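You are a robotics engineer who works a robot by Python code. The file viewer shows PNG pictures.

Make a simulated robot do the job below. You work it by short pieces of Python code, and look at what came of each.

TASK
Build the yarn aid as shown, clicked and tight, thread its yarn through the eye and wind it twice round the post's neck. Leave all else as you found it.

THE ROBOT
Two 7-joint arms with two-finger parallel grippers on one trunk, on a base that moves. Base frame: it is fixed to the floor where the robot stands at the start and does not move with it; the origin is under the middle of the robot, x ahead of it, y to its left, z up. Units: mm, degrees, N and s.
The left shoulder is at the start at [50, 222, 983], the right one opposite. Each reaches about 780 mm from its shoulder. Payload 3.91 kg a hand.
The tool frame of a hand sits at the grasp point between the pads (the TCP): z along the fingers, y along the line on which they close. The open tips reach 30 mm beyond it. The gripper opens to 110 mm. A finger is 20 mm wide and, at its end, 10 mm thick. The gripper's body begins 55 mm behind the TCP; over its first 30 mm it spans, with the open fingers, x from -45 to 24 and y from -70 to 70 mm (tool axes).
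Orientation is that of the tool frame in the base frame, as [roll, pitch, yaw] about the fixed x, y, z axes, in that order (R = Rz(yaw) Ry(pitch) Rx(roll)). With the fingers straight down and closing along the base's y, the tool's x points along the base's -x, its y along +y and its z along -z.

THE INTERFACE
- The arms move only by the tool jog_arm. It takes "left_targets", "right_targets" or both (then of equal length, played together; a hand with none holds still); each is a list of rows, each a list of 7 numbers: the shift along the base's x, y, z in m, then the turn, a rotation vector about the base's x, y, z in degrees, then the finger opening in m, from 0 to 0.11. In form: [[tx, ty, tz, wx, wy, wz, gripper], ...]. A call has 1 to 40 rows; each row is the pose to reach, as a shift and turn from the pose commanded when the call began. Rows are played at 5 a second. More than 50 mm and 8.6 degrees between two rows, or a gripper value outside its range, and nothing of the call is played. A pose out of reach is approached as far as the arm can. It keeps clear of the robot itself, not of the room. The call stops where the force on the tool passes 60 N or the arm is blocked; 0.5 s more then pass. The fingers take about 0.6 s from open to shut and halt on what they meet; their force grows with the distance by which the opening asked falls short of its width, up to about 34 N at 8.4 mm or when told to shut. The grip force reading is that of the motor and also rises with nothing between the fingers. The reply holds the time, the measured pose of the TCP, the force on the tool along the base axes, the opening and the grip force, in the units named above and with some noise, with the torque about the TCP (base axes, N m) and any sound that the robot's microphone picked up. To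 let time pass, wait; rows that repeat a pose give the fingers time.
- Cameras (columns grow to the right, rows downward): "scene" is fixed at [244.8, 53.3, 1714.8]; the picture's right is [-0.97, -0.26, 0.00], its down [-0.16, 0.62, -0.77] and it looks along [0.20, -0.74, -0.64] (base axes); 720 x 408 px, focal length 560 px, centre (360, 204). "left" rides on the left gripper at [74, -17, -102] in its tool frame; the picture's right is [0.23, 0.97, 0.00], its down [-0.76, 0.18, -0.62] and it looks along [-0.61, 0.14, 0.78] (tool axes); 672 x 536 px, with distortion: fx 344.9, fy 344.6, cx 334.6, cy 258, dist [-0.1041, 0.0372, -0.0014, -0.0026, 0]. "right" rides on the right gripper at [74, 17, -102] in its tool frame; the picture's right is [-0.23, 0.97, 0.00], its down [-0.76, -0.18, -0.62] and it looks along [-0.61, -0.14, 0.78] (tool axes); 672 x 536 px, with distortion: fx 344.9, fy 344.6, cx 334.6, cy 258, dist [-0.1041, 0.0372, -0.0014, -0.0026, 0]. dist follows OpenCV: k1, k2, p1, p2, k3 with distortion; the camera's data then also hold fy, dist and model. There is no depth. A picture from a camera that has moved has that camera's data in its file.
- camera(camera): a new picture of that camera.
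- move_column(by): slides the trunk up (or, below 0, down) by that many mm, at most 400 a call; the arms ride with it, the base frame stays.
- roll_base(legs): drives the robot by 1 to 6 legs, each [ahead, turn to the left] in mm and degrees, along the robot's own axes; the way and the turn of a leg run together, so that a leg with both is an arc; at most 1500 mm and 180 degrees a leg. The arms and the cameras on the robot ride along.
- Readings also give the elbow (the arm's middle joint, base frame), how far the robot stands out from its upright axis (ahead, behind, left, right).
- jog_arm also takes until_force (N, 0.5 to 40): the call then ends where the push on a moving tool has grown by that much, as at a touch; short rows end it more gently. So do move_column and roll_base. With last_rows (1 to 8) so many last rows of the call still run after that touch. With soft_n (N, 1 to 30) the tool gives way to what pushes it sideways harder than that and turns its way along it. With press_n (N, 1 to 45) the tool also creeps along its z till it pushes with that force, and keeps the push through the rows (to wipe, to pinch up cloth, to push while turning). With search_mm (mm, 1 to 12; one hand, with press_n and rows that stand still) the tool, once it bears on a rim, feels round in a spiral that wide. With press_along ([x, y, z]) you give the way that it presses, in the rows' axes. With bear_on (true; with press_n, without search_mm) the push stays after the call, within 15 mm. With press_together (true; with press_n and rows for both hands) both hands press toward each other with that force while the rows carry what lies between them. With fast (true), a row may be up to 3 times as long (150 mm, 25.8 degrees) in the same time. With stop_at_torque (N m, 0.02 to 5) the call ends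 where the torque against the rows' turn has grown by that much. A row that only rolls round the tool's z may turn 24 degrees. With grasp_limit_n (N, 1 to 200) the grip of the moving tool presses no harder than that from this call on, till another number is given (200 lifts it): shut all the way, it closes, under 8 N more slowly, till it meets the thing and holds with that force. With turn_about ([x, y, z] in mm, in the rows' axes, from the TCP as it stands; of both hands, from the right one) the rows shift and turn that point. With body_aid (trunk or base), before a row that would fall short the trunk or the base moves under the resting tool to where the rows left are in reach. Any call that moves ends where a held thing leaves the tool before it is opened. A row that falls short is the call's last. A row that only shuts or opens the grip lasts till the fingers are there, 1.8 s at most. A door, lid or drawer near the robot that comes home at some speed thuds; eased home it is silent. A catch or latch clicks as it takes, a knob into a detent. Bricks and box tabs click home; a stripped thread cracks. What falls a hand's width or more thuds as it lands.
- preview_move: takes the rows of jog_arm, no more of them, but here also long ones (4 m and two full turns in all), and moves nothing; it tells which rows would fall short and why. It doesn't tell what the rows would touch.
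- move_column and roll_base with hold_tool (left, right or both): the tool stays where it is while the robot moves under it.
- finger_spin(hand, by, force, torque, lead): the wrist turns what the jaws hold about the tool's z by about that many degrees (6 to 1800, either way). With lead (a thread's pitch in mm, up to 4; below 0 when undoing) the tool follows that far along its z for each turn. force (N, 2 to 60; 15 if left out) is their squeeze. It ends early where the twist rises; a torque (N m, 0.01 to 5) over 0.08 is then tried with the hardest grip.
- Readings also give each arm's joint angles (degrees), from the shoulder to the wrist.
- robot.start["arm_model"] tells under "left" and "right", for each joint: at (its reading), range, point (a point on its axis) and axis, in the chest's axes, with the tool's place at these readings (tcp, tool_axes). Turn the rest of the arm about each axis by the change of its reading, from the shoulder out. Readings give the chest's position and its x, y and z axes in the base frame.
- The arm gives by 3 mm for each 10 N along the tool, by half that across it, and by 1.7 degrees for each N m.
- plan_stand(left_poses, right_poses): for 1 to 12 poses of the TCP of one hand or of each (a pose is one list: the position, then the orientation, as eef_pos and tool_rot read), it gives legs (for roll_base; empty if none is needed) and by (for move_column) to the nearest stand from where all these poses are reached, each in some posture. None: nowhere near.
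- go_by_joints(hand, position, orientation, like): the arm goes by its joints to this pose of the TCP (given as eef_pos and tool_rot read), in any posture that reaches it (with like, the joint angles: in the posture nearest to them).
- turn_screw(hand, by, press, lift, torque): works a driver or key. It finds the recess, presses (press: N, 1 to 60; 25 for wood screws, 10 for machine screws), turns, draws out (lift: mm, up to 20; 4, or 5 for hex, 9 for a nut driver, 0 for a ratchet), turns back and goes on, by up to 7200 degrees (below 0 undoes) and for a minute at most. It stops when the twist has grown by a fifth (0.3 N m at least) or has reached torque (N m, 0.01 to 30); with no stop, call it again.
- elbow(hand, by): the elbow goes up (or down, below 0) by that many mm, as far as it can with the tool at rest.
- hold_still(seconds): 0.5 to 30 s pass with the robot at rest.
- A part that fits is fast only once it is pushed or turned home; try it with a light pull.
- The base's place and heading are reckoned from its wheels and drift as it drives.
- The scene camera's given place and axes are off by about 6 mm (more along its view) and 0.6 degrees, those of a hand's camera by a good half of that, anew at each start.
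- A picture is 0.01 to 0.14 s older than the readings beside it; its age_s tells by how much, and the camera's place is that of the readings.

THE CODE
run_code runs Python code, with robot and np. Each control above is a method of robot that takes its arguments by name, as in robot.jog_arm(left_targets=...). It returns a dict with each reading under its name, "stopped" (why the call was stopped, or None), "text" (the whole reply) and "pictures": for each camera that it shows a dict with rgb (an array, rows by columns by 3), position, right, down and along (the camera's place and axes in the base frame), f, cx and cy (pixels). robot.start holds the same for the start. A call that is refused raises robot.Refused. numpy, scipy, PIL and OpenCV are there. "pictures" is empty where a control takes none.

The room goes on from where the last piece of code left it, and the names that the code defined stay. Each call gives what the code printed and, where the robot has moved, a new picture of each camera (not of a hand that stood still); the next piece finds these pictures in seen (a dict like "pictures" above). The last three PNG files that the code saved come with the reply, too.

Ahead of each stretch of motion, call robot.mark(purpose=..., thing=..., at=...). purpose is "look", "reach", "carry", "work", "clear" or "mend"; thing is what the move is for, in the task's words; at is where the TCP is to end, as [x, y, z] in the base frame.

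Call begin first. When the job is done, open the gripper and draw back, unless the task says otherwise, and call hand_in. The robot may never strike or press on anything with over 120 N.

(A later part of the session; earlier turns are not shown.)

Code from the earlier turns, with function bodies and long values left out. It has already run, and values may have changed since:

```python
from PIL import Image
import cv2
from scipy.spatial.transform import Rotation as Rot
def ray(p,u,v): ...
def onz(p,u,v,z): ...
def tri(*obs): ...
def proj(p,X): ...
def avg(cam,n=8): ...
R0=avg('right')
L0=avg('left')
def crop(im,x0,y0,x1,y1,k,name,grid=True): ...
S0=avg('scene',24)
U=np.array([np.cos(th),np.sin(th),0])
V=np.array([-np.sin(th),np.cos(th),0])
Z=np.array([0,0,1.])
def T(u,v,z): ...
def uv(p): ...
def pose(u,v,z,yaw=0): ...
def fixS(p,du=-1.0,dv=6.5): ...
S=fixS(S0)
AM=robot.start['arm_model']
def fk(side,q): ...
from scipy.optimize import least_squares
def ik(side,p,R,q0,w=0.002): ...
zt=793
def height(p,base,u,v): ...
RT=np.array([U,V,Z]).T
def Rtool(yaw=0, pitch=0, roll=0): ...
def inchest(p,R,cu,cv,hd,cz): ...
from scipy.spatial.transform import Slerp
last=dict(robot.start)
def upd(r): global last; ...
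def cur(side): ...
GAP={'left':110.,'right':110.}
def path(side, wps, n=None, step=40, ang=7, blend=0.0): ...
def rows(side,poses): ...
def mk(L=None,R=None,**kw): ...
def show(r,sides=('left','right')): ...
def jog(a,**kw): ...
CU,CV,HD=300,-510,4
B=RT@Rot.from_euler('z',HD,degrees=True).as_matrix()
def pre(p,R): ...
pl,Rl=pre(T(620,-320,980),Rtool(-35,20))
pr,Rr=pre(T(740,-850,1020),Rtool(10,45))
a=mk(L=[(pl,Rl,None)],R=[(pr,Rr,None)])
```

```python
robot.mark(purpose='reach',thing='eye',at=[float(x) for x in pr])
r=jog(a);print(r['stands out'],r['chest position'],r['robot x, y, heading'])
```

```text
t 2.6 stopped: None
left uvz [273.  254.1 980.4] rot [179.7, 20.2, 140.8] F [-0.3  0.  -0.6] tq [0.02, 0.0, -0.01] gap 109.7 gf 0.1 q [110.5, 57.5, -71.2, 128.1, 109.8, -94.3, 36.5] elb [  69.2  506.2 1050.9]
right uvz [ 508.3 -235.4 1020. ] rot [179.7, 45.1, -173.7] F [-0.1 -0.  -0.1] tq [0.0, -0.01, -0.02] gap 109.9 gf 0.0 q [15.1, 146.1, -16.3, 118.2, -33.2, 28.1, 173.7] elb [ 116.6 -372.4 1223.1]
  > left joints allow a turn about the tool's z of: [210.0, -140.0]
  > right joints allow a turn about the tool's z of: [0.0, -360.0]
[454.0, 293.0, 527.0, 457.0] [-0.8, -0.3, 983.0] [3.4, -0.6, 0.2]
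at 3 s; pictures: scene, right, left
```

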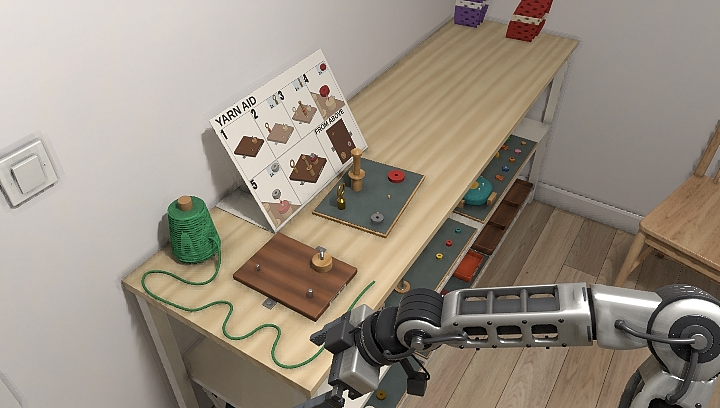

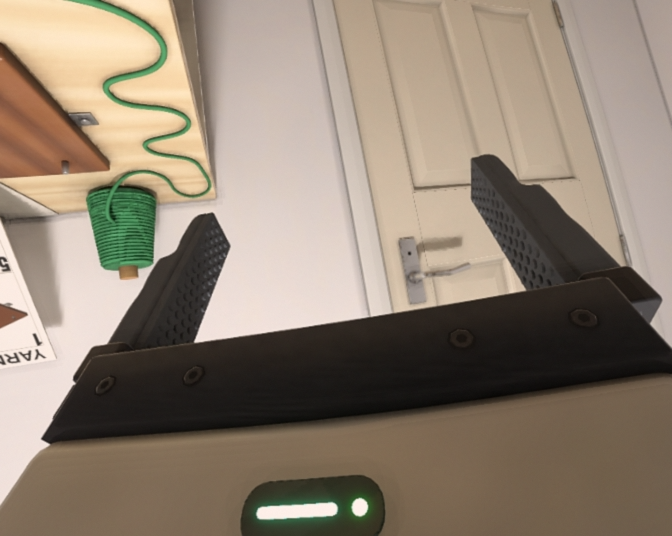

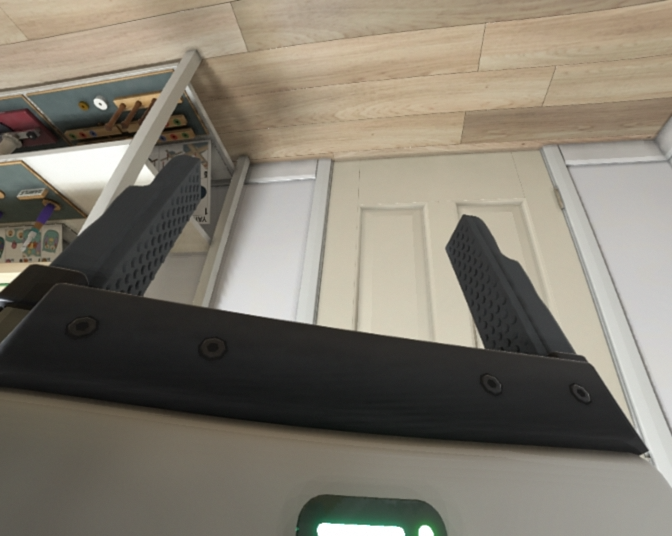

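```python
R1=avg('right');L1=avg('left')
crop(R1,0,0,240,290,4,'a.png')
print(uv(tri((S,232.5,274.5),(R1,109,169))[0]),tri((S,232.5,274.5),(R1,109,169))[1])
print(uv(tri((S,121.5,280),(R1,211,199))[0]),tri((S,121.5,280),(R1,211,199))[1])
print(uv(tri((S,269,302.7),(R1,86,119))[0]),tri((S,269,302.7),(R1,86,119))[1])
print('leg',uv(onz(L1,197,52,0)),uv(onz(R0,412,125,0)))
def simlegs(legs,x=3.4,y=-.6,h=0.2):
    for d,t in legs:
        for i in range(100):
            h+=t/200;x+=d/100*np.cos(np.radians(h));y+=d/100*np.sin(np.radians(h));h+=t/200
        print(uv(np.array([x,y,0])),h+16.8)
legs=[[108,-107],[255,0],[332,94]]
simlegs(legs)
```

```text
[ 888.5 -435.1  809. ] [0.3, 0.3]
[1100.  -311.2  791.1] [3.9, 3.9]
[ 777.6 -419.9  799.3] [1.3, 1.3]
leg [ 608.8 -310.4    0. ] [ 598.8 -318.6    0. ]
[ 78.2 -54.9   0. ] -89.99999999999953
[  78.2 -309.9    0. ] -89.99999999999953
[ 294.7 -511.8    0. ] 4.000000000000258
at 3 s; pictures: a.png
```

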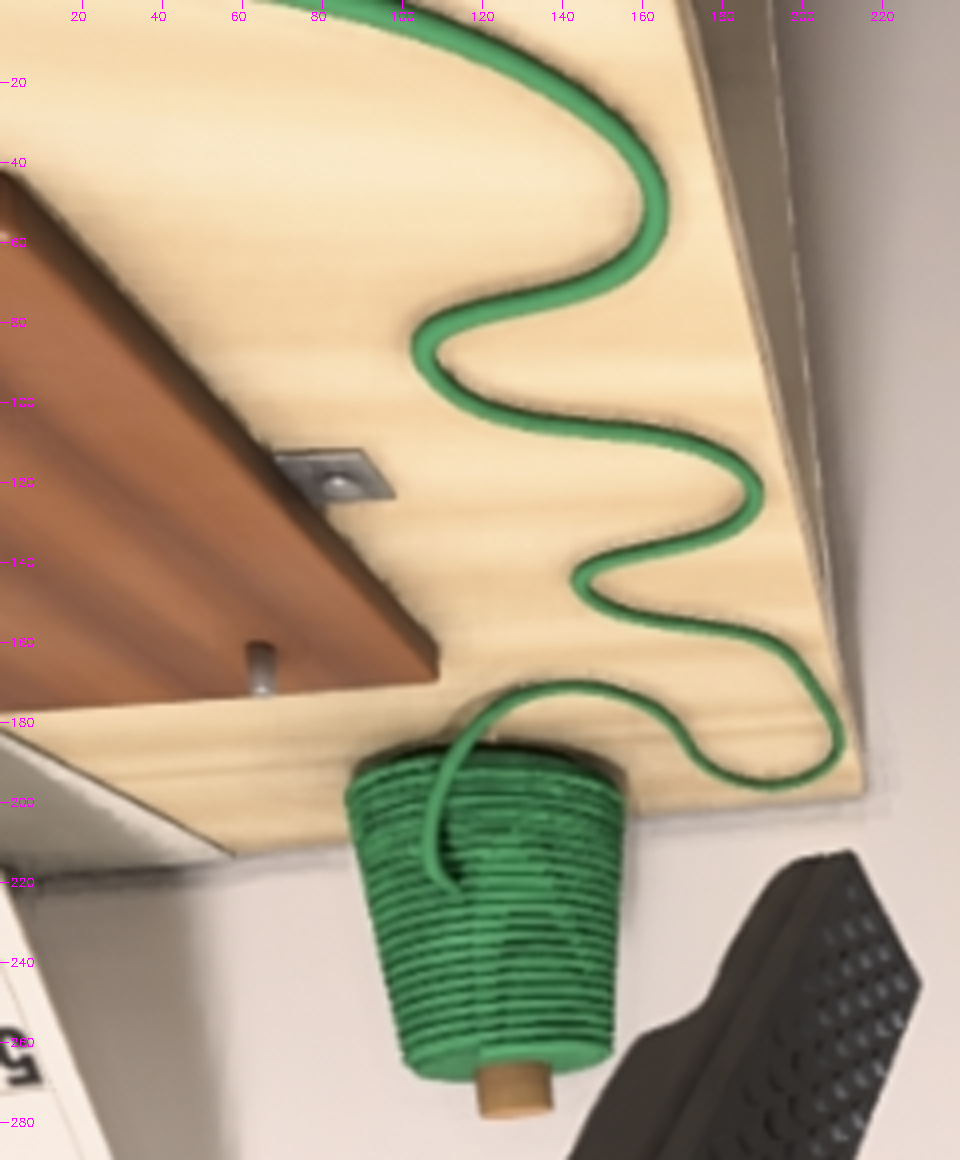

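```python
robot.mark(purpose='reach',thing='eye',at=[float(x) for x in T(735,-850,1020)])
r=upd(robot.roll_base(legs=legs));show(r);print(r['robot x, y, heading'],r['chest position'],uv(np.array(r['chest position'])))
```

```text
t 13.0 stopped: None
left uvz [ 626.3 -297.6  980.5] rot [179.7, 20.1, 130.3] F [ 0.1 -0.4  1.3] tq [0.03, 0.01, -0.01] gap 109.7 gf 0.0 q [110.4, 57.6, -71.1, 128.2, 109.8, -94.3, 36.6] elb [ 473.4  -13.2 1051.1]
right uvz [ 770.1 -824.8 1021.2] rot [179.9, 45.2, 175.8] F [-0.1 -0.   0.1] tq [0.0, -0.03, -0.02] gap 109.9 gf 0.1 q [15.0, 146.3, -16.5, 118.2, -32.8, 27.9, 173.3] elb [ 363.  -885.9 1223.1]
  > cut short: leg 3
[155.7, -568.8, -10.6] [156.0, -568.8, 983.1] [ 313.7 -499.4  983.1]
at 13 s; pictures: scene, right, left
```

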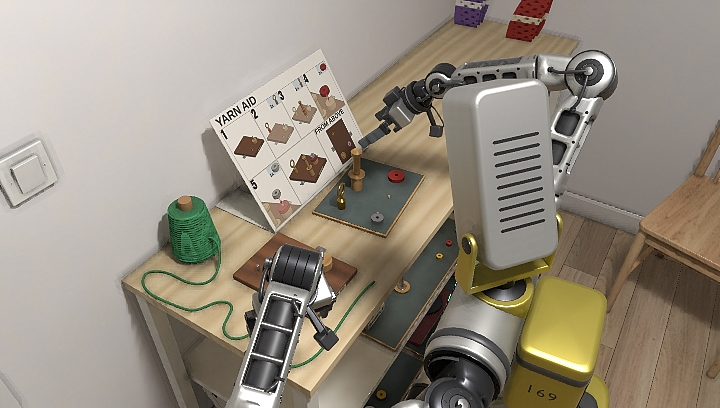

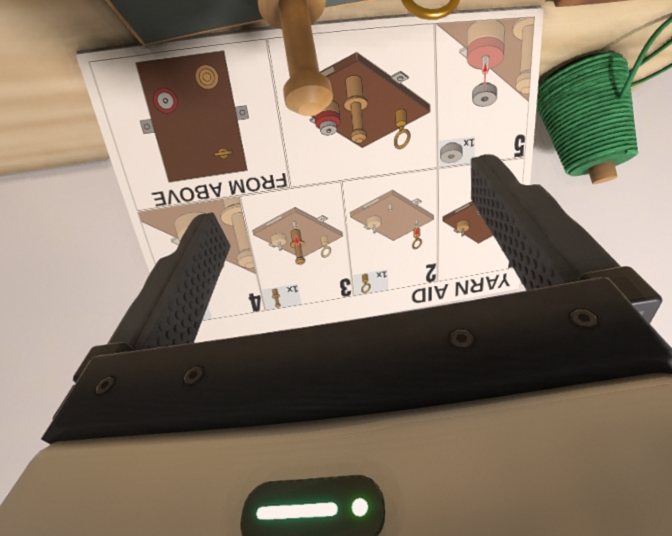

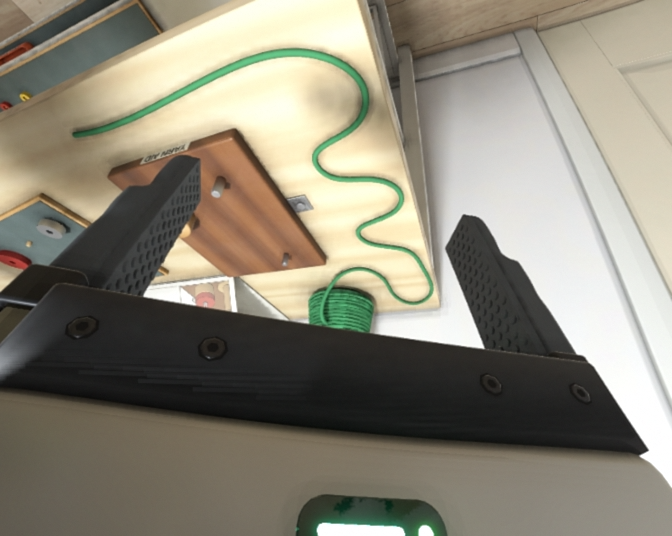

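```python
print(r['text'])
R2=avg('right',12);L2=avg('left',12);S2=avg('scene',6)
im=R2['rgb'][::-1,::-1]
crop(im,120,190,600,536,3,'a.png',grid=False)
crop(im,380,320,560,500,6,'b.png',grid=False)
crop(L2,0,30,460,330,3,'c.png')
```

```text
clock: 13.0
left_eef_pos: [513.6, -465.9, 980.5]
left_tool_rot: [179.7, 20.1, 130.3]
left_wrist_force: [0.0, -0.4, 1.3]
left_torque: [0.03, 0.01, -0.01]
left_finger_gap: 109.7
left_grip_force: 0.0
left_joint angles: [110.4, 57.6, -71.1, 128.2, 109.8, -94.3, 36.6]
left_elbow: [449.4, -149.5, 1051.1]
right_eef_pos: [498.8, -1012.2, 1021.2]
right_tool_rot: [179.9, 45.2, 175.8]
right_wrist_force: [-0.1, 0.0, 0.1]
right_torque: [0.0, -0.03, -0.02]
right_finger_gap: 109.9
right_grip_force: 0.1
right_joint angles: [15.0, 146.3, -16.5, 118.2, -32.8, 27.9, 173.3]
right_elbow: [91.5, -953.0, 1223.1]
trunk travel left (down, up): [-225.0, 258.0]
robot x, y, heading: [155.7, -568.8, -10.6]
stands out: [454.0, 293.0, 528.0, 457.0]
chest position: [156.0, -568.8, 983.1]
chest axes: [[0.983, -0.1837, 0.0001], [0.1837, 0.983, 0.0], [-0.0001, 0.0, 1.0]]
cut short: leg 3
at 13 s; pictures: a.png, b.png, c.png
```

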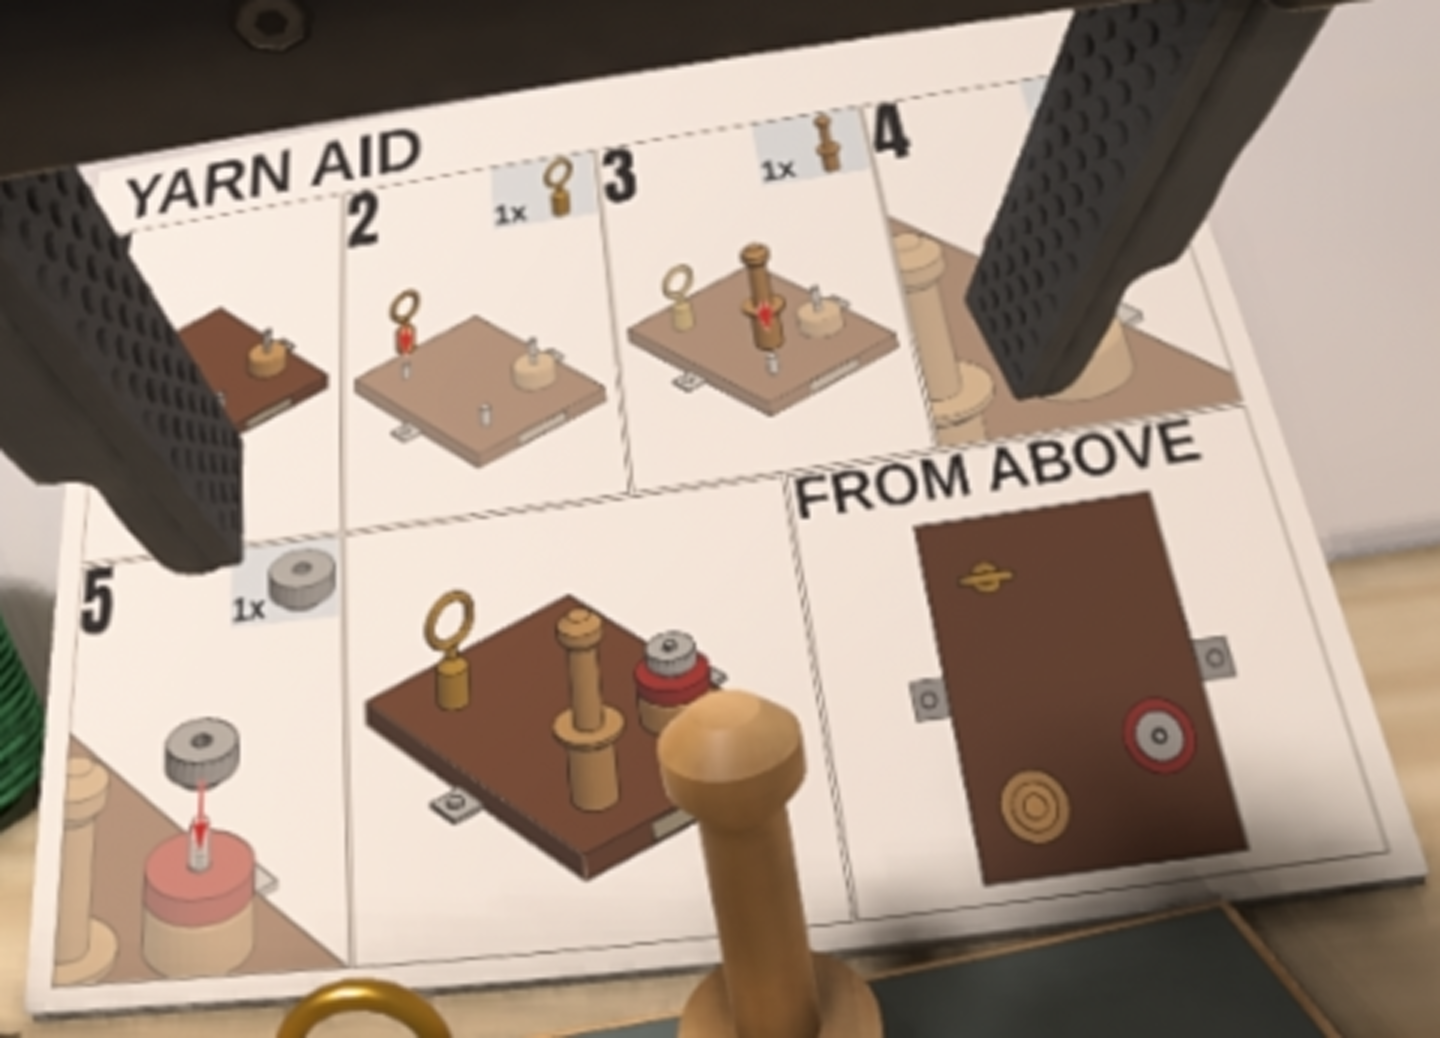

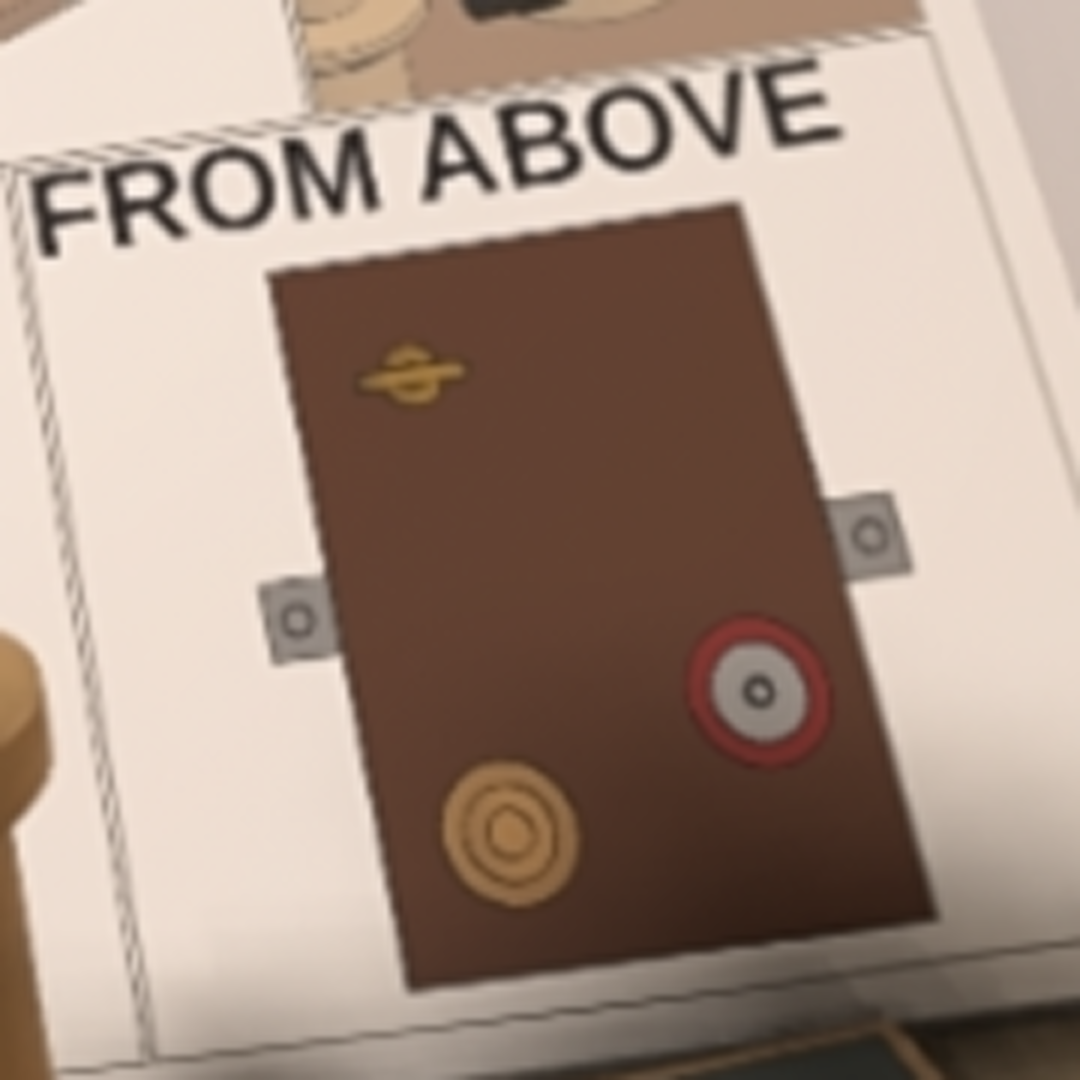

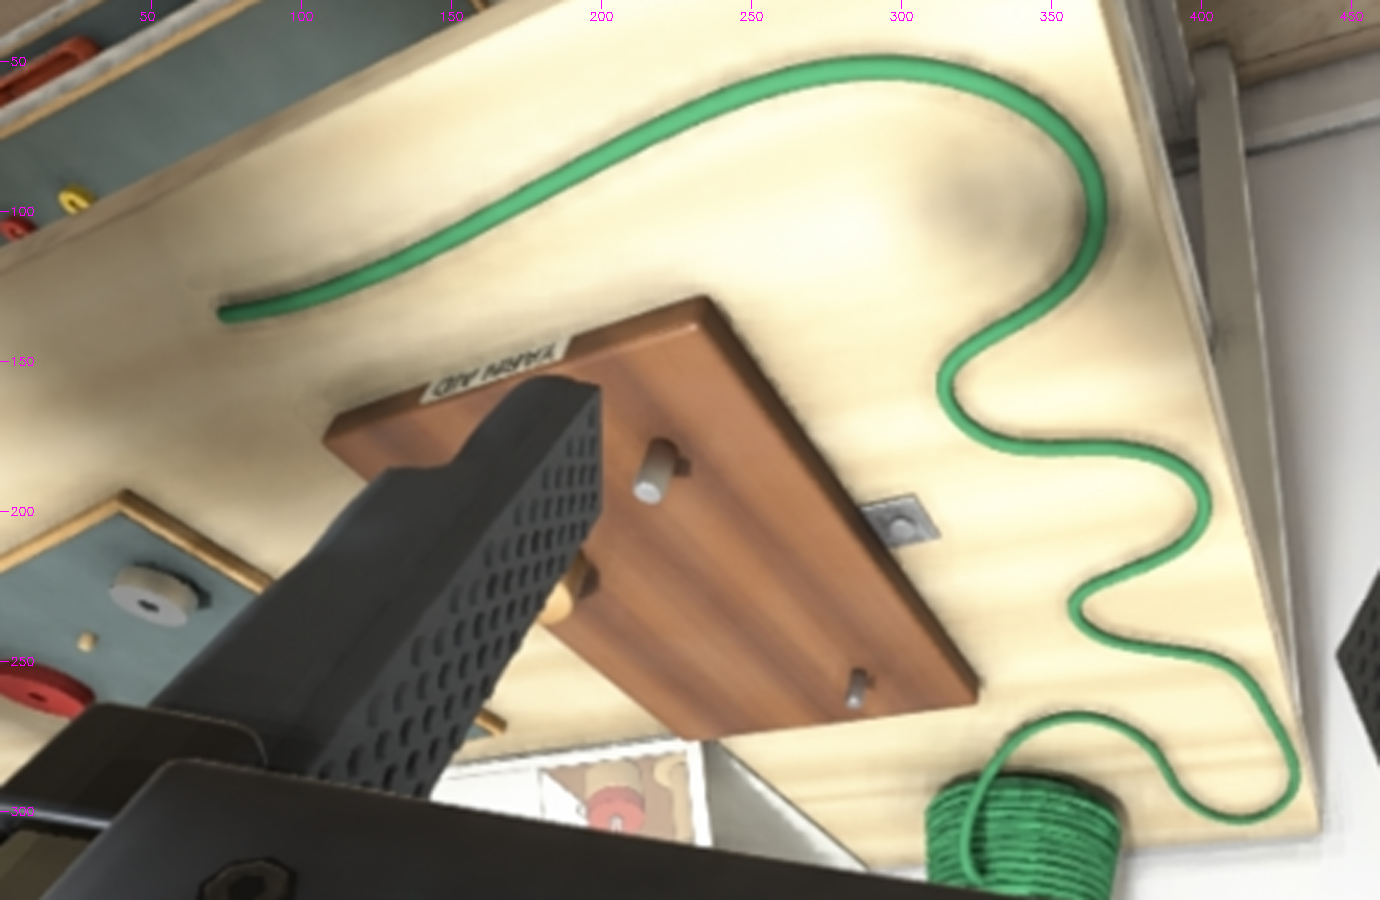

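```python
crop(L2,90,110,350,290,5,'c.png')
crop(R2,90,0,672,130,2,'b.png')
zb=809
for n,(a,b,z) in dict(b4=(232,137,zb),b3=(107.5,175.5,zb),b1=(325.5,263,zb),b2=(230,276.5,zb),postpin=(220.5,181,zb),eyepin=(286.5,255.5,zb),yend=(73,134.5,798),nut=(49,231.5,813),disc=(12,262,811),m2=(41,198,801)).items():
    print(n,uv(onz(L2,a,b,z)))
for n,(a,b,z) in dict(b2=(560,7,zb),card1=(543,8,795),card2=(78,52,795),post=(308,100,914),eyetop=(432,16,872)).items():
    print(n,uv(onz(R2,a,b,z)))
```

```text
b4 [ 678.  -427.6  809. ]
b3 [ 676.9 -587.7  809. ]
b1 [ 898.9 -426.3  809. ]
b2 [ 902.2 -586.5  809. ]
postpin [ 721.8 -471.8  809. ]
eyepin [ 868.3 -470.6  809. ]
yend [ 630.  -587.6  798. ]
nut [ 726.8 -766.4  813. ]
disc [ 771.6 -941.6  811. ]
m2 [ 682.8 -722.9  801. ]
b2 [ 898.3 -566.1  809. ]
card1 [ 913.4 -568.7  795. ]
card2 [  913.2 -1002.7   795. ]
post [ 844.2 -818.3  914. ]
eyetop [ 830.3 -731.2  872. ]
at 13 s; pictures: c.png, b.png
```

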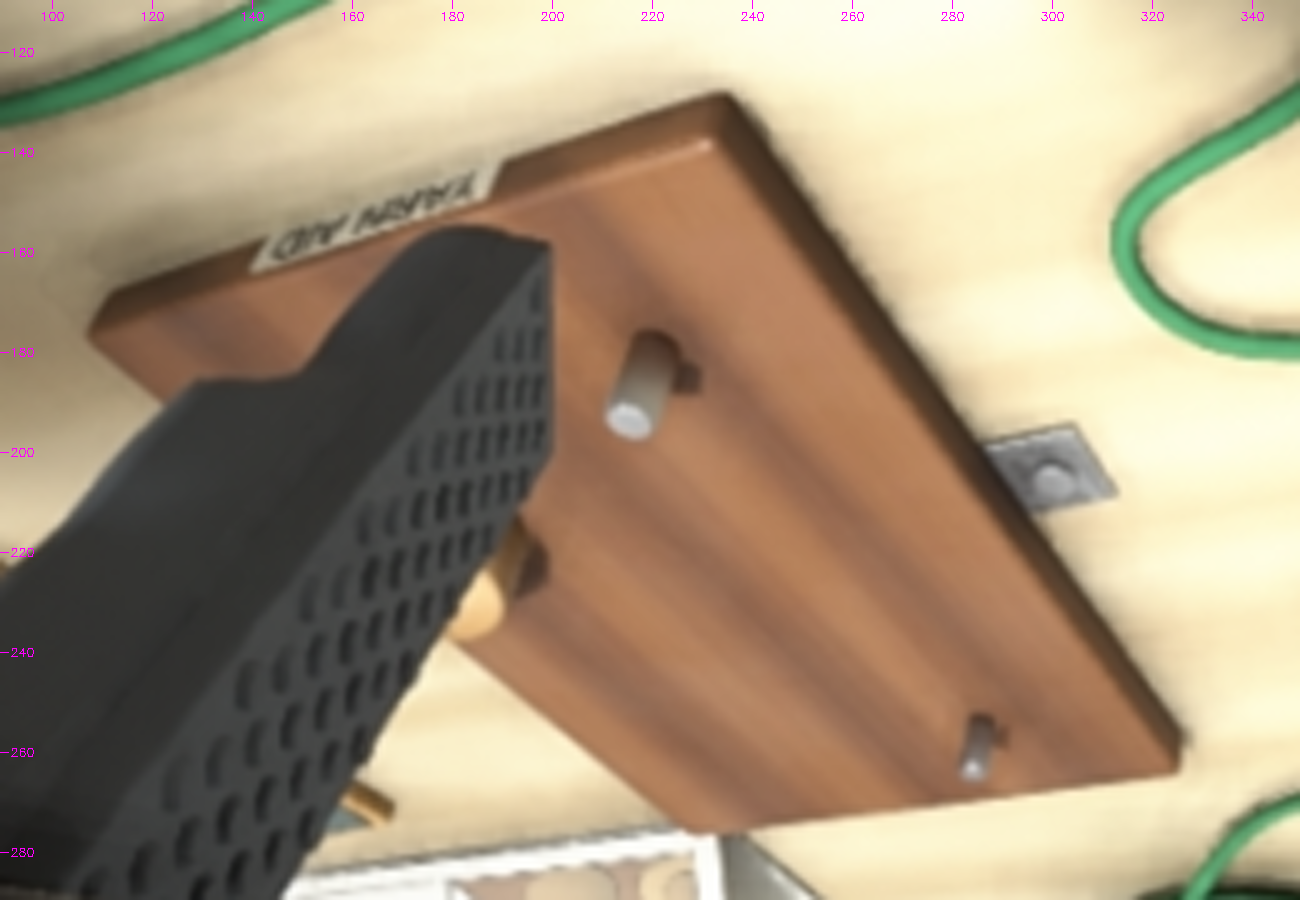

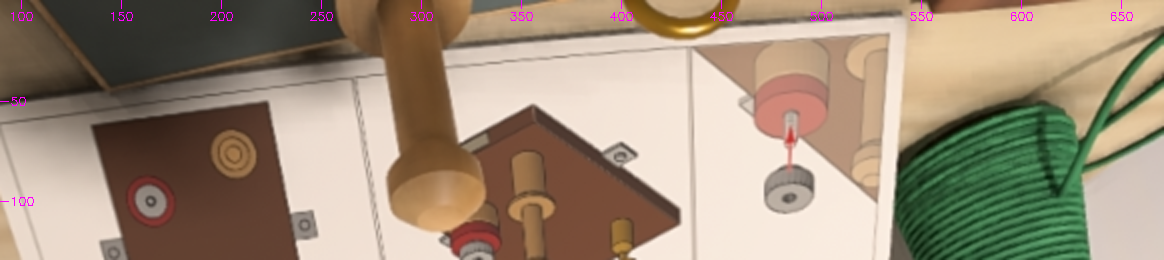

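```python
crop(R2,520,0,672,110,8,'b.png')
crop(L2,190,250,400,330,6,'c.png')
def ringpts(c,yaw,Rr,n=48):
    t=np.linspace(0,2*np.pi,n);d=RT@np.array([-np.sin(np.radians(yaw)),np.cos(np.radians(yaw)),0])
    return c+Rr*(np.outer(np.cos(t),d)+np.outer(np.sin(t),Z))
base=onz(S,340.8,206,801)
tiles=[]
for yw in [-30,-15,0,15,30]:
    k=14;c=cv2.resize(S0['rgb'][176:214,328:352],None,fx=k,fy=k,interpolation=cv2.INTER_CUBIC).copy()
    cz=height(S,base,340.5,189.8)
    cc=onz(S,340.5,189.8,cz)
    for x,y in proj(S,ringpts(cc,yw,16)): cv2.circle(c,(int((x-328+.5)*k),int((y-176+.5)*k)),1,(255,0,0),-1)
    tiles.append(c)
print(cz)
Image.fromarray(np.hstack(tiles)).save('a.png')
```

```text
853.1172671118795
at 13 s; pictures: b.png, c.png, a.png
```

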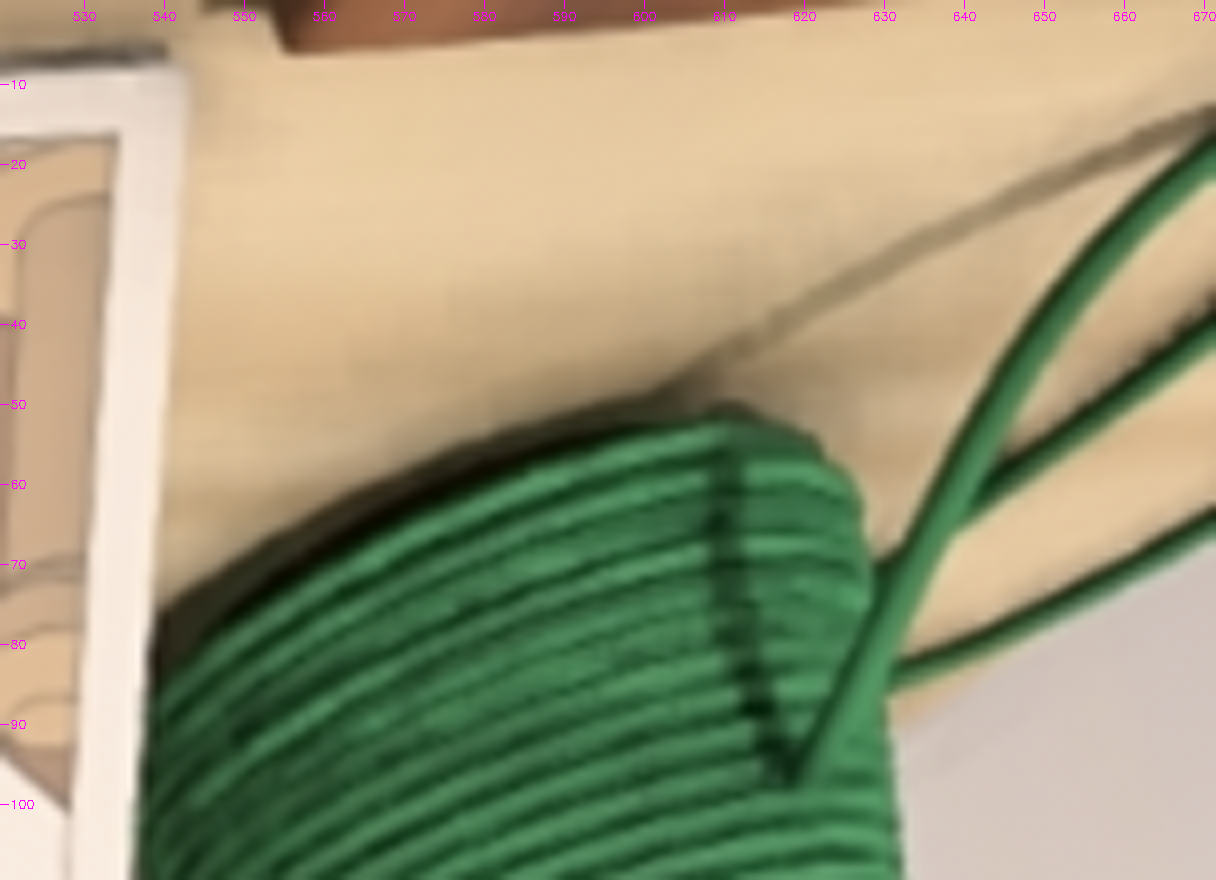

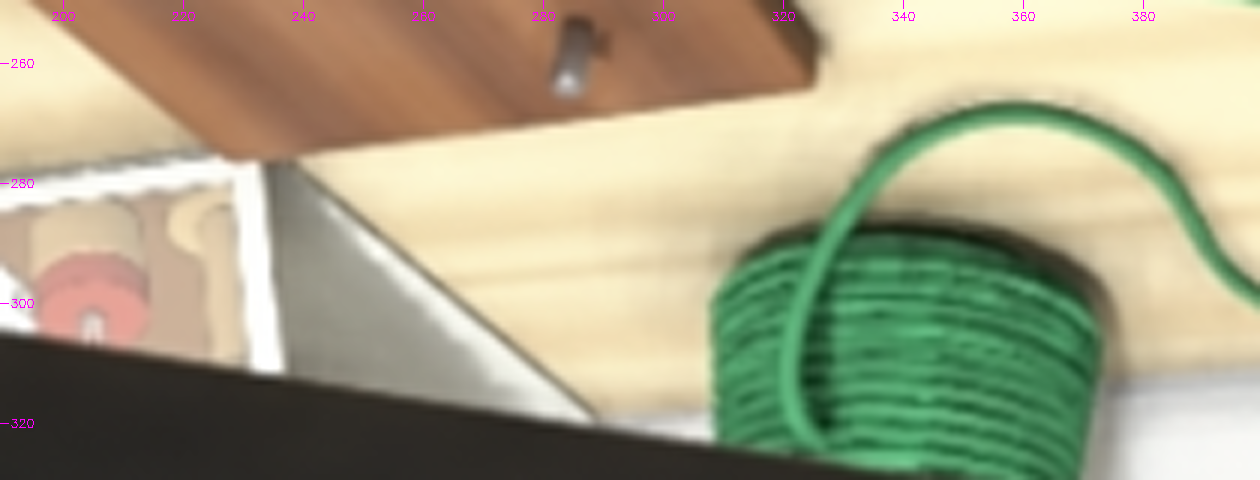

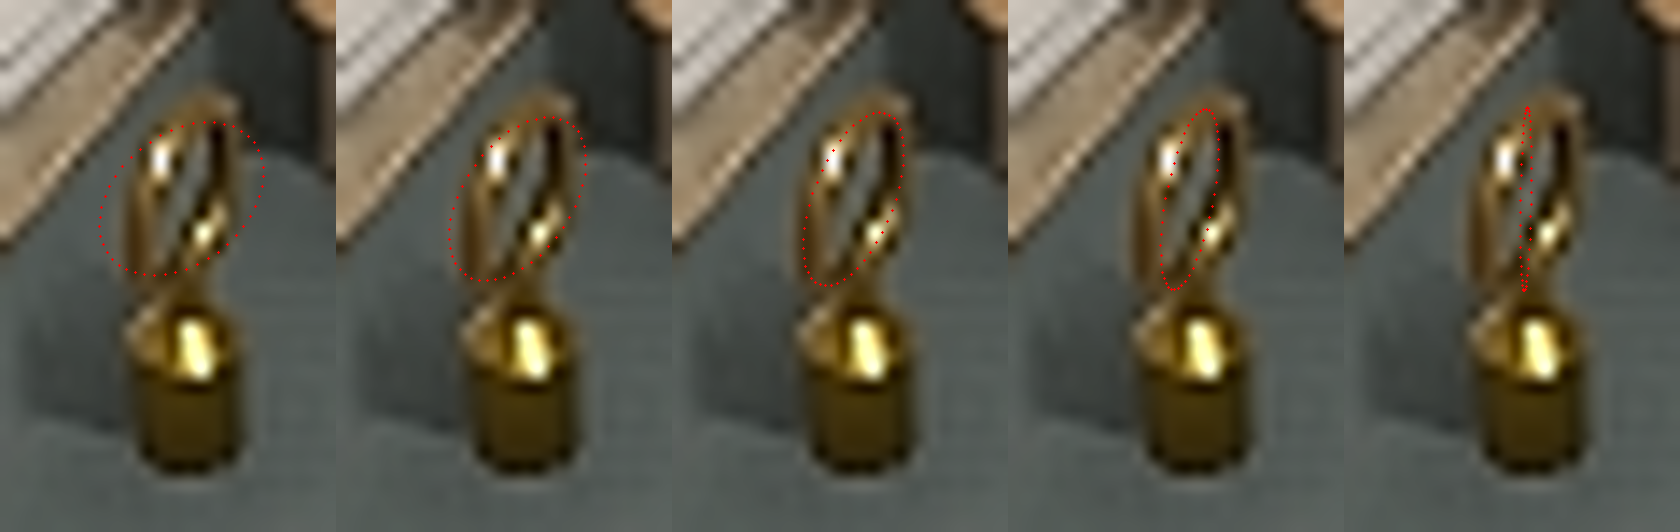

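```python
for a_,b_ in [((555.3,6.2),(227,276.3)),((534.3,16),(228.5,279.5)),((618.5,97),(327,324))]:
    X,e=tri((R2,*a_),(L2,*b_));print(uv(X),e)
print(uv(R2['position']),uv(L2['position']))
for yaw in [60,90,-90]:
    a=mk(R=[(T(790,-740,980),Rtool(yaw if yaw>0 else 120,0),None)]+([(T(810,-740,960),Rtool(200,0),None),(T(828,-740,930),Rtool(270,0),None)] if yaw<0 else [])+[(T(828,-740,835),None,45),(T(828,-740,900),None,45),(T(860,-465,900),None,45),(T(860,-465,845),None,45)],step=48,ang=10)
    print(yaw,len(a['right_targets']))
    rr=a['right_targets']
    print(robot.preview_move(right_targets=rr[-40:])['text'])
```

```text
[ 888.9 -580.5  816.5] [0.0, 0.0]
[ 903.9 -589.8  812.4] [0.5, 0.5]
[ 972.  -447.8  866.4] [1.4, 1.4]
[ 645.9 -834.2 1039.8] [ 530.4 -257.2 1050. ]
60 18
right hand would fall short: row 14, 15, 16, 17, 18 (row 14: joint 1, 2, 7 at its end (1 is at the shoulder); short by 25.0 mm and 0.0 degrees; another posture of the arm reaches the last pose; with body_aid the robot looks for a place from which the rows are in reach)
90 21
right hand would fall short: row 17, 18, 19, 20, 21 (row 17: joint 1, 2 at its end (1 is at the shoulder); short by 31.0 mm and 0.0 degrees; another posture of the arm reaches the last pose; with body_aid the robot looks for a place from which the rows are in reach)
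-90 37
right hand would fall short: row 19, 20, 21, 22, 23, 24, 25, 26, 27, 28, 29, 30, 31, 32, 33, 34, 35, 36, 37 (row 19: joint 2, 7 at its end (1 is at the shoulder); short by 2.0 mm and 194.0 degrees; another posture of the arm reaches the last pose; with body_aid the robot looks for a place from which the rows are in reach)
at 13 s; pictures: scene
```

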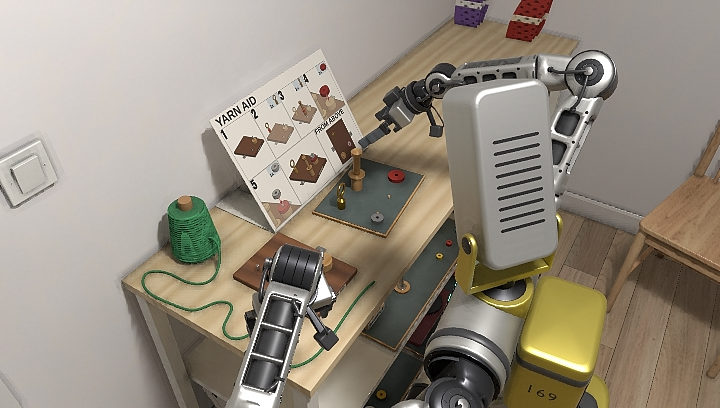

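```python
def chest(): return np.array(last['chest position']),np.array(last['chest axes']).T
def toch(p,R,dz=0):
    c,A=chest();return A.T@(p-c-dz*Z),A.T@R
def fkw(side,q):
    c,A=chest();p,R,P=fk(side,q);return c+A@p,A@R,c+P@A.T
print(fkw('right',last['right_joint angles'])[0],last['right_eef_pos'],fkw('left',last['left_joint angles'])[0],last['left_eef_pos'])
q0=np.array(last['right_joint angles'])
tg=(T(790,-750,1010),Rtool(-80,0))
sols=[]
rng=np.random.default_rng(0)
rg=np.array(AM['right']['range'])
for i in range(60):
    q,e=ik('right',*toch(*tg),rng.uniform(rg[:,0],rg[:,1]))
    if e<1.5: sols.append(q)
sols.sort(key=lambda q:np.abs(q-q0).sum())
for q in sols[:40]:
    tr=np.array([uv(fkw('right',q0+(q-q0)*t)[0]) for t in np.linspace(0,1,21)])
    print(q.round(),'elb',uv(fkw('right',q)[2][3]).round(),'min',tr.min(0).round(),'max',tr.max(0).round())
```

```text
[  499.3 -1012.5  1020.1] [498.8, -1012.2, 1021.2] [ 514.2 -467.8  980.5] [513.6, -465.9, 980.5]
[-25. 145.  28.  85. -41.  87. -74.] elb [ 525. -864. 1202.] min [ 771. -825. 1010.] max [ 792. -750. 1020.]
[-25. 145.  28.  85. -41.  87. -74.] elb [ 525. -864. 1202.] min [ 771. -825. 1010.] max [ 792. -750. 1020.]
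[-25. 145.  28.  85. 139. -87. 106.] elb [ 525. -864. 1202.] min [ 771. -858. 1010.] max [ 906. -750. 1163.]
[-25. 145.  28.  85. 139. -87. 106.] elb [ 525. -864. 1202.] min [ 771. -858. 1010.] max [ 906. -750. 1163.]
[-25. 145.  28.  85. 139. -87. 106.] elb [ 525. -864. 1202.] min [ 771. -858. 1010.] max [ 906. -750. 1163.]
[-25. 145.  29.  85. 138. -87. 106.] elb [ 526. -866. 1200.] min [ 771. -857. 1010.] max [ 907. -750. 1164.]
[-27. 142.  34.  85. 134. -89. 109.] elb [ 531. -877. 1189.] min [ 771. -848. 1010.] max [ 911. -750. 1166.]
[-29. 140.  37.  85. 132. -91. 110.] elb [ 534. -882. 1182.] min [ 771. -844. 1010.] max [ 913. -750. 1167.]
[-35. 135.  50.  85. -55.  97. -65.] elb [ 547. -899. 1156.] min [ 771. -825. 1004.] max [ 792. -743. 1020.]
[-37. 134.  53.  85. 123. -98. 116.] elb [ 550. -902. 1149.] min [ 771. -825. 1010.] max [ 921. -750. 1172.]
[-39. 133.  56.  85. 122. -99. 117.] elb [ 553. -905. 1143.] min [ 771. -825. 1010.] max [ 923. -750. 1173.]
[-42. 132.  60.  85. -60. 101. -62.] elb [ 557. -908. 1134.] min [ 771. -825. 1000.] max [ 792. -732. 1020.]
[-45. 131.  65.  85. -63. 103. -61.] elb [ 562. -911. 1125.] min [ 771. -825.  999.] max [ 792. -726. 1020.]
[ -60.  128.   89.   85.  107. -113.  123.] elb [ 585. -915. 1082.] min [ 771. -825. 1010.] max [ 933. -702. 1182.]
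[ 120.   52.  -91.   85.  107. -113.  123.] elb [ 585. -915. 1082.] min [  771. -1063.   947.] max [ 882. -750. 1137.]
[ 120.   52.  -91.   85.  107. -113.  123.] elb [ 585. -915. 1082.] min [  771. -1063.   947.] max [ 882. -750. 1137.]
[ 120.   52.  -91.   85.  107. -113.  123.] elb [ 585. -915. 1082.] min [  771. -1063.   947.] max [ 882. -750. 1137.]
[ 122.   51.  -95.   85.  109. -112.  123.] elb [ 582. -916. 1088.] min [  771. -1063.   945.] max [ 884. -750. 1134.]
[120.  52. -91.  85. -73. 113. -57.] elb [ 585. -915. 1082.] min [ 738. -905.  926.] max [ 791. -750. 1023.]
[120.  52. -91.  85. -73. 113. -57.] elb [ 585. -915. 1082.] min [ 738. -905.  926.] max [ 791. -750. 1023.]
[120.  52. -91.  85. -73. 113. -57.] elb [ 585. -915. 1082.] min [ 738. -905.  926.] max [ 791. -750. 1023.]
[120.  52. -91.  85. -73. 113. -57.] elb [ 585. -915. 1082.] min [ 738. -905.  926.] max [ 791. -750. 1023.]
[120.  52. -91.  85. -73. 113. -57.] elb [ 585. -915. 1082.] min [ 738. -905.  926.] max [ 791. -750. 1023.]
[120.  52. -91.  85. -73. 113. -57.] elb [ 585. -915. 1082.] min [ 738. -905.  926.] max [ 791. -750. 1023.]
[120.  52. -91.  85. -73. 113. -57.] elb [ 585. -915. 1082.] min [ 738. -905.  926.] max [ 791. -750. 1023.]
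[120.  52. -91.  85. -73. 113. -57.] elb [ 585. -915. 1082.] min [ 738. -905.  926.] max [ 791. -750. 1023.]
[ 129.   51. -106.   85.  113. -107.  121.] elb [ 571. -914. 1107.] min [  771. -1058.   937.] max [ 889. -750. 1123.]
[123.  51. -97.  85. -71. 111. -58.] elb [ 580. -916. 1091.] min [ 738. -906.  923.] max [ 791. -750. 1023.]
[ 128.   51. -104.   85.  -68.  108.  -59.] elb [ 573. -915. 1104.] min [ 738. -908.  920.] max [ 791. -750. 1023.]
[ 137.   49. -118.   85.  -61.  102.  -62.] elb [ 560. -909. 1130.] min [ 738. -912.  913.] max [ 792. -743. 1023.]
[ 140.   47. -123.   85.  -59.  100.  -63.] elb [ 554. -906. 1141.] min [ 738. -912.  910.] max [ 792. -738. 1023.]
[ 141.   47. -125.   85.  122.  -99.  116.] elb [ 552. -904. 1145.] min [  771. -1043.   918.] max [ 899. -750. 1103.]
[ 142.   46. -127.   85.  123.  -98.  116.] elb [ 551. -903. 1148.] min [  771. -1042.   916.] max [ 900. -750. 1102.]
[ 152.   39. -145.   85.  -46.   90.  -71.] elb [ 532. -878. 1187.] min [ 741. -911.  897.] max [ 793. -704. 1021.]
[ 147.  -21.  135.   85. -143.  -84.   47.] elb [ 541. -604. 1214.] min [  167. -1224.   837.] max [ 795. -750. 1474.]
[ 147.  -21.  135.   85. -143.  -84.   47.] elb [ 541. -604. 1214.] min [  167. -1224.   837.] max [ 795. -750. 1474.]
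[ 147.  -21.  135.   85. -143.  -84.   47.] elb [ 541. -604. 1214.] min [  167. -1224.   837.] max [ 795. -750. 1474.]
[ 147.  -21.  135.   85. -143.  -84.   47.] elb [ 541. -604. 1214.] min [  167. -1224.   837.] max [ 795. -750. 1474.]
[ 151.  -17.  143.   85. -150.  -81.   52.] elb [ 531. -625. 1229.] min [  129. -1213.   805.] max [ 795. -750. 1476.]
[ 149.  -19.  139.   85.   33.   82. -130.] elb [ 536. -614. 1221.] min [  178. -1097.   868.] max [ 790. -712. 1371.]
at 13 s; pictures: none, as the robot has not moved
```

```python
def ikm(side,p,R,q0,dz=0):
    # IK preferring joint-limit margin
    rg=np.array(AM[side]['range']);a,B_=toch(p,R,dz)
    def f(q):
        x,Rr_,_=fk(side,q)
        m=np.minimum(q-rg[:,0],rg[:,1]-q)
        return np.r_[x-a,200*Rot.from_matrix(Rr_@B_.T).as_rotvec(),0.02*np.maximum(0,30-m),0.001*(q-q0)]
    r=least_squares(f,np.clip(q0,rg[:,0]+1,rg[:,1]-1),bounds=(rg[:,0],rg[:,1]),max_nfev=100)
    return r.x,np.linalg.norm(r.fun[:6]),np.minimum(r.x-rg[:,0],rg[:,1]-r.x).min()
keys=[('eye',T(825,-745,845),Rtool(-90)),('eyepinUp',T(856,-465,900),Rtool(-90)),('eyepin',T(856,-465,850),Rtool(-90)),('post',T(832,-830,930),Rtool(0)),('postpin',T(714,-465,960),Rtool(0)),('disc',T(762,-920,838),Rtool(0)),('boss',T(742,-550,880),Rtool(0)),('B',T(835,-465,868),Rtool(0,0,50)),('wind1',T(560,-465,920),Rtool(0)),('wind2',T(714,-330,920),Rtool(0))]
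for dz in [0,80,150]:
  for nm0,qs in [('cur',[-25,145,28,85,139,-87,20]),('nat',[120,52,-91,85,107,-105,20])]:
    print(dz,nm0)
    q=np.array(qs,float)
    for nm,p,R in keys:
        q[6]=100 if nm.startswith('eye') else 20
        q,e,m=ikm('right',p,R,q,dz);print('   ',nm,q.round(),round(e,1),round(m))
```

```text
0 cur
    eye [-51. 135.  41.  90. 118. -73. 126.] 0.0 12
    eyepinUp [-66. 147.  75.  93. 109. -69. 154.] 101.0 0
    eyepin [-66. 147.  68.  96. 108. -61. 154.] 104.0 0
    post [-43. 130.  42.  78. 119. -88.  21.] 0.0 17
    postpin [-64. 147.  90. 107. 114. -84.  82.] 66.9 0
    disc [-35. 105.  32.  94. 102. -85.  18.] 0.0 30
    boss [-66. 147.  77. 104. 109. -84.  74.] 9.3 0
    B [-66. 147.  57.  91. 158. -35.  24.] 17.4 0
    wind1 [-59. 147.  90. 131. 120. -73. 103.] 63.6 0
    wind2 [-66. 147.  84. 114. 109. -59.  86.] 163.2 0
0 nat
    eye [ 114.   52. -114.   90.  104.  -85.  131.] 0.0 30
    eyepinUp [ 113.    2. -114.   53.  122.  -87.  141.] 0.0 25
    eyepin [ 107.    4. -112.   57.  116.  -83.  144.] 0.0 27
    post [ 128.   55. -121.   78.  110.  -95.   25.] 0.0 20
    postpin [ 130.   13. -109.   90.  129.  -84.   74.] 0.0 31
    disc [ 122.   80. -118.   94.   96.  -93.   19.] 0.0 22
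    boss [ 118.   30. -108.  102.  113.  -82.   73.] 0.0 33
    B [ 91.  35. -91.  85. 124. -51.  44.] 0.0 40
    wind1 [133.  13. -99. 120. 129. -73. 103.] 0.0 24
    wind2 [ 116.  -12. -100.   63.  120.  -89.   78.] 0.0 11
80 cur
    eye [-58. 138.  35.  91. 116. -60. 127.] 0.0 8
    eyepinUp [-66. 147.  64.  97. 107. -57. 154.] 108.2 0
    eyepin [-66. 147.  58. 100. 106. -49. 155.] 119.3 0
    post [-47. 129.  34.  84. 118. -75.  22.] 0.0 18
    postpin [-66. 147.  79. 112. 109. -73.  83.] 63.9 0
    disc [-37. 114.  12.  94. 110. -63.  16.] 0.0 29
    boss [-66. 147.  63. 109. 105. -68.  75.] 19.7 0
    B [-66. 147.  47.  97. 164. -23.  15.] 47.1 0
    wind1 [-66. 147.  81. 136. 106. -66. 107.] 68.7 0
    wind2 [-66. 147.  73. 117. 104. -50.  87.] 169.2 0
80 nat
    eye [  96.   54. -103.   91.   93.  -81.  132.] 0.0 34
    eyepinUp [ 105.    4. -113.   58.  114.  -80.  145.] 0.0 27
    eyepin [ 100.    4. -115.   58.  112.  -75.  145.] 0.0 27
    post [ 117.   59. -118.   84.  104.  -87.   27.] 0.0 28
    postpin [ 115.   16. -103.   96.  113.  -82.   83.] 0.0 33
    disc [ 108.   80. -117.   94.   92.  -80.   19.] 0.0 30
    boss [ 106.   30. -108.  104.  101.  -77.   77.] 0.0 38
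    B [ 81.  34. -89.  83. 120. -46.  39.] 0.0 44
    wind1 [ 119.   11. -102.  125.  111.  -70.  113.] 0.0 19
    wind2 [102. -10. -96.  68. 104. -87.  83.] 0.0 13
150 cur
    eye [-66. 142.  30.  88. 117. -49. 126.] 0.0 0
    eyepinUp [-66. 147.  55. 101. 105. -46. 155.] 125.1 0
    eyepin [-66. 147.  49. 103. 103. -39. 156.] 143.3 0
    post [-53. 131.  29.  85. 119. -63.  22.] 0.0 13
    postpin [-66. 147.  68. 116. 104. -61.  83.] 72.2 0
    disc [-50. 121.   9.  91. 116. -47.  13.] 0.0 16
    boss [-66. 147.  51. 112. 100. -53.  76.] 41.2 0
    B [-66. 147.  41. 102. 164. -15.  13.] 85.5 0
    wind1 [-66. 147.  66. 139.  95. -54. 107.] 83.3 0
    wind2 [-66. 147.  64. 119.  99. -42.  88.] 183.8 0
150 nat
    eye [  85.   53. -101.   88.   87.  -75.  132.] 0.0 40
    eyepinUp [  95.    5. -111.   57.  106.  -76.  146.] 0.0 26
    eyepin [  88.    4. -109.   54.  100.  -74.  146.] 0.0 26
    post [ 103.   61. -111.   85.   97.  -81.   28.] 0.0 34
    postpin [ 103.   16. -102.   99.  102.  -80.   86.] 0.0 35
    disc [  94.   77. -115.   91.   91.  -69.   19.] 0.0 32
    boss [  94.   30. -107.  103.   90.  -75.   78.] 0.0 40
    B [ 71.  31. -87.  78. 116. -44.  32.] 0.0 48
    wind1 [  98.   11. -101.  125.   91.  -78.  120.] 0.0 19
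    wind2 [ 90. -10. -94.  69.  91. -86.  85.] 0.0 13
at 13 s; pictures: none, as the robot has not moved
```

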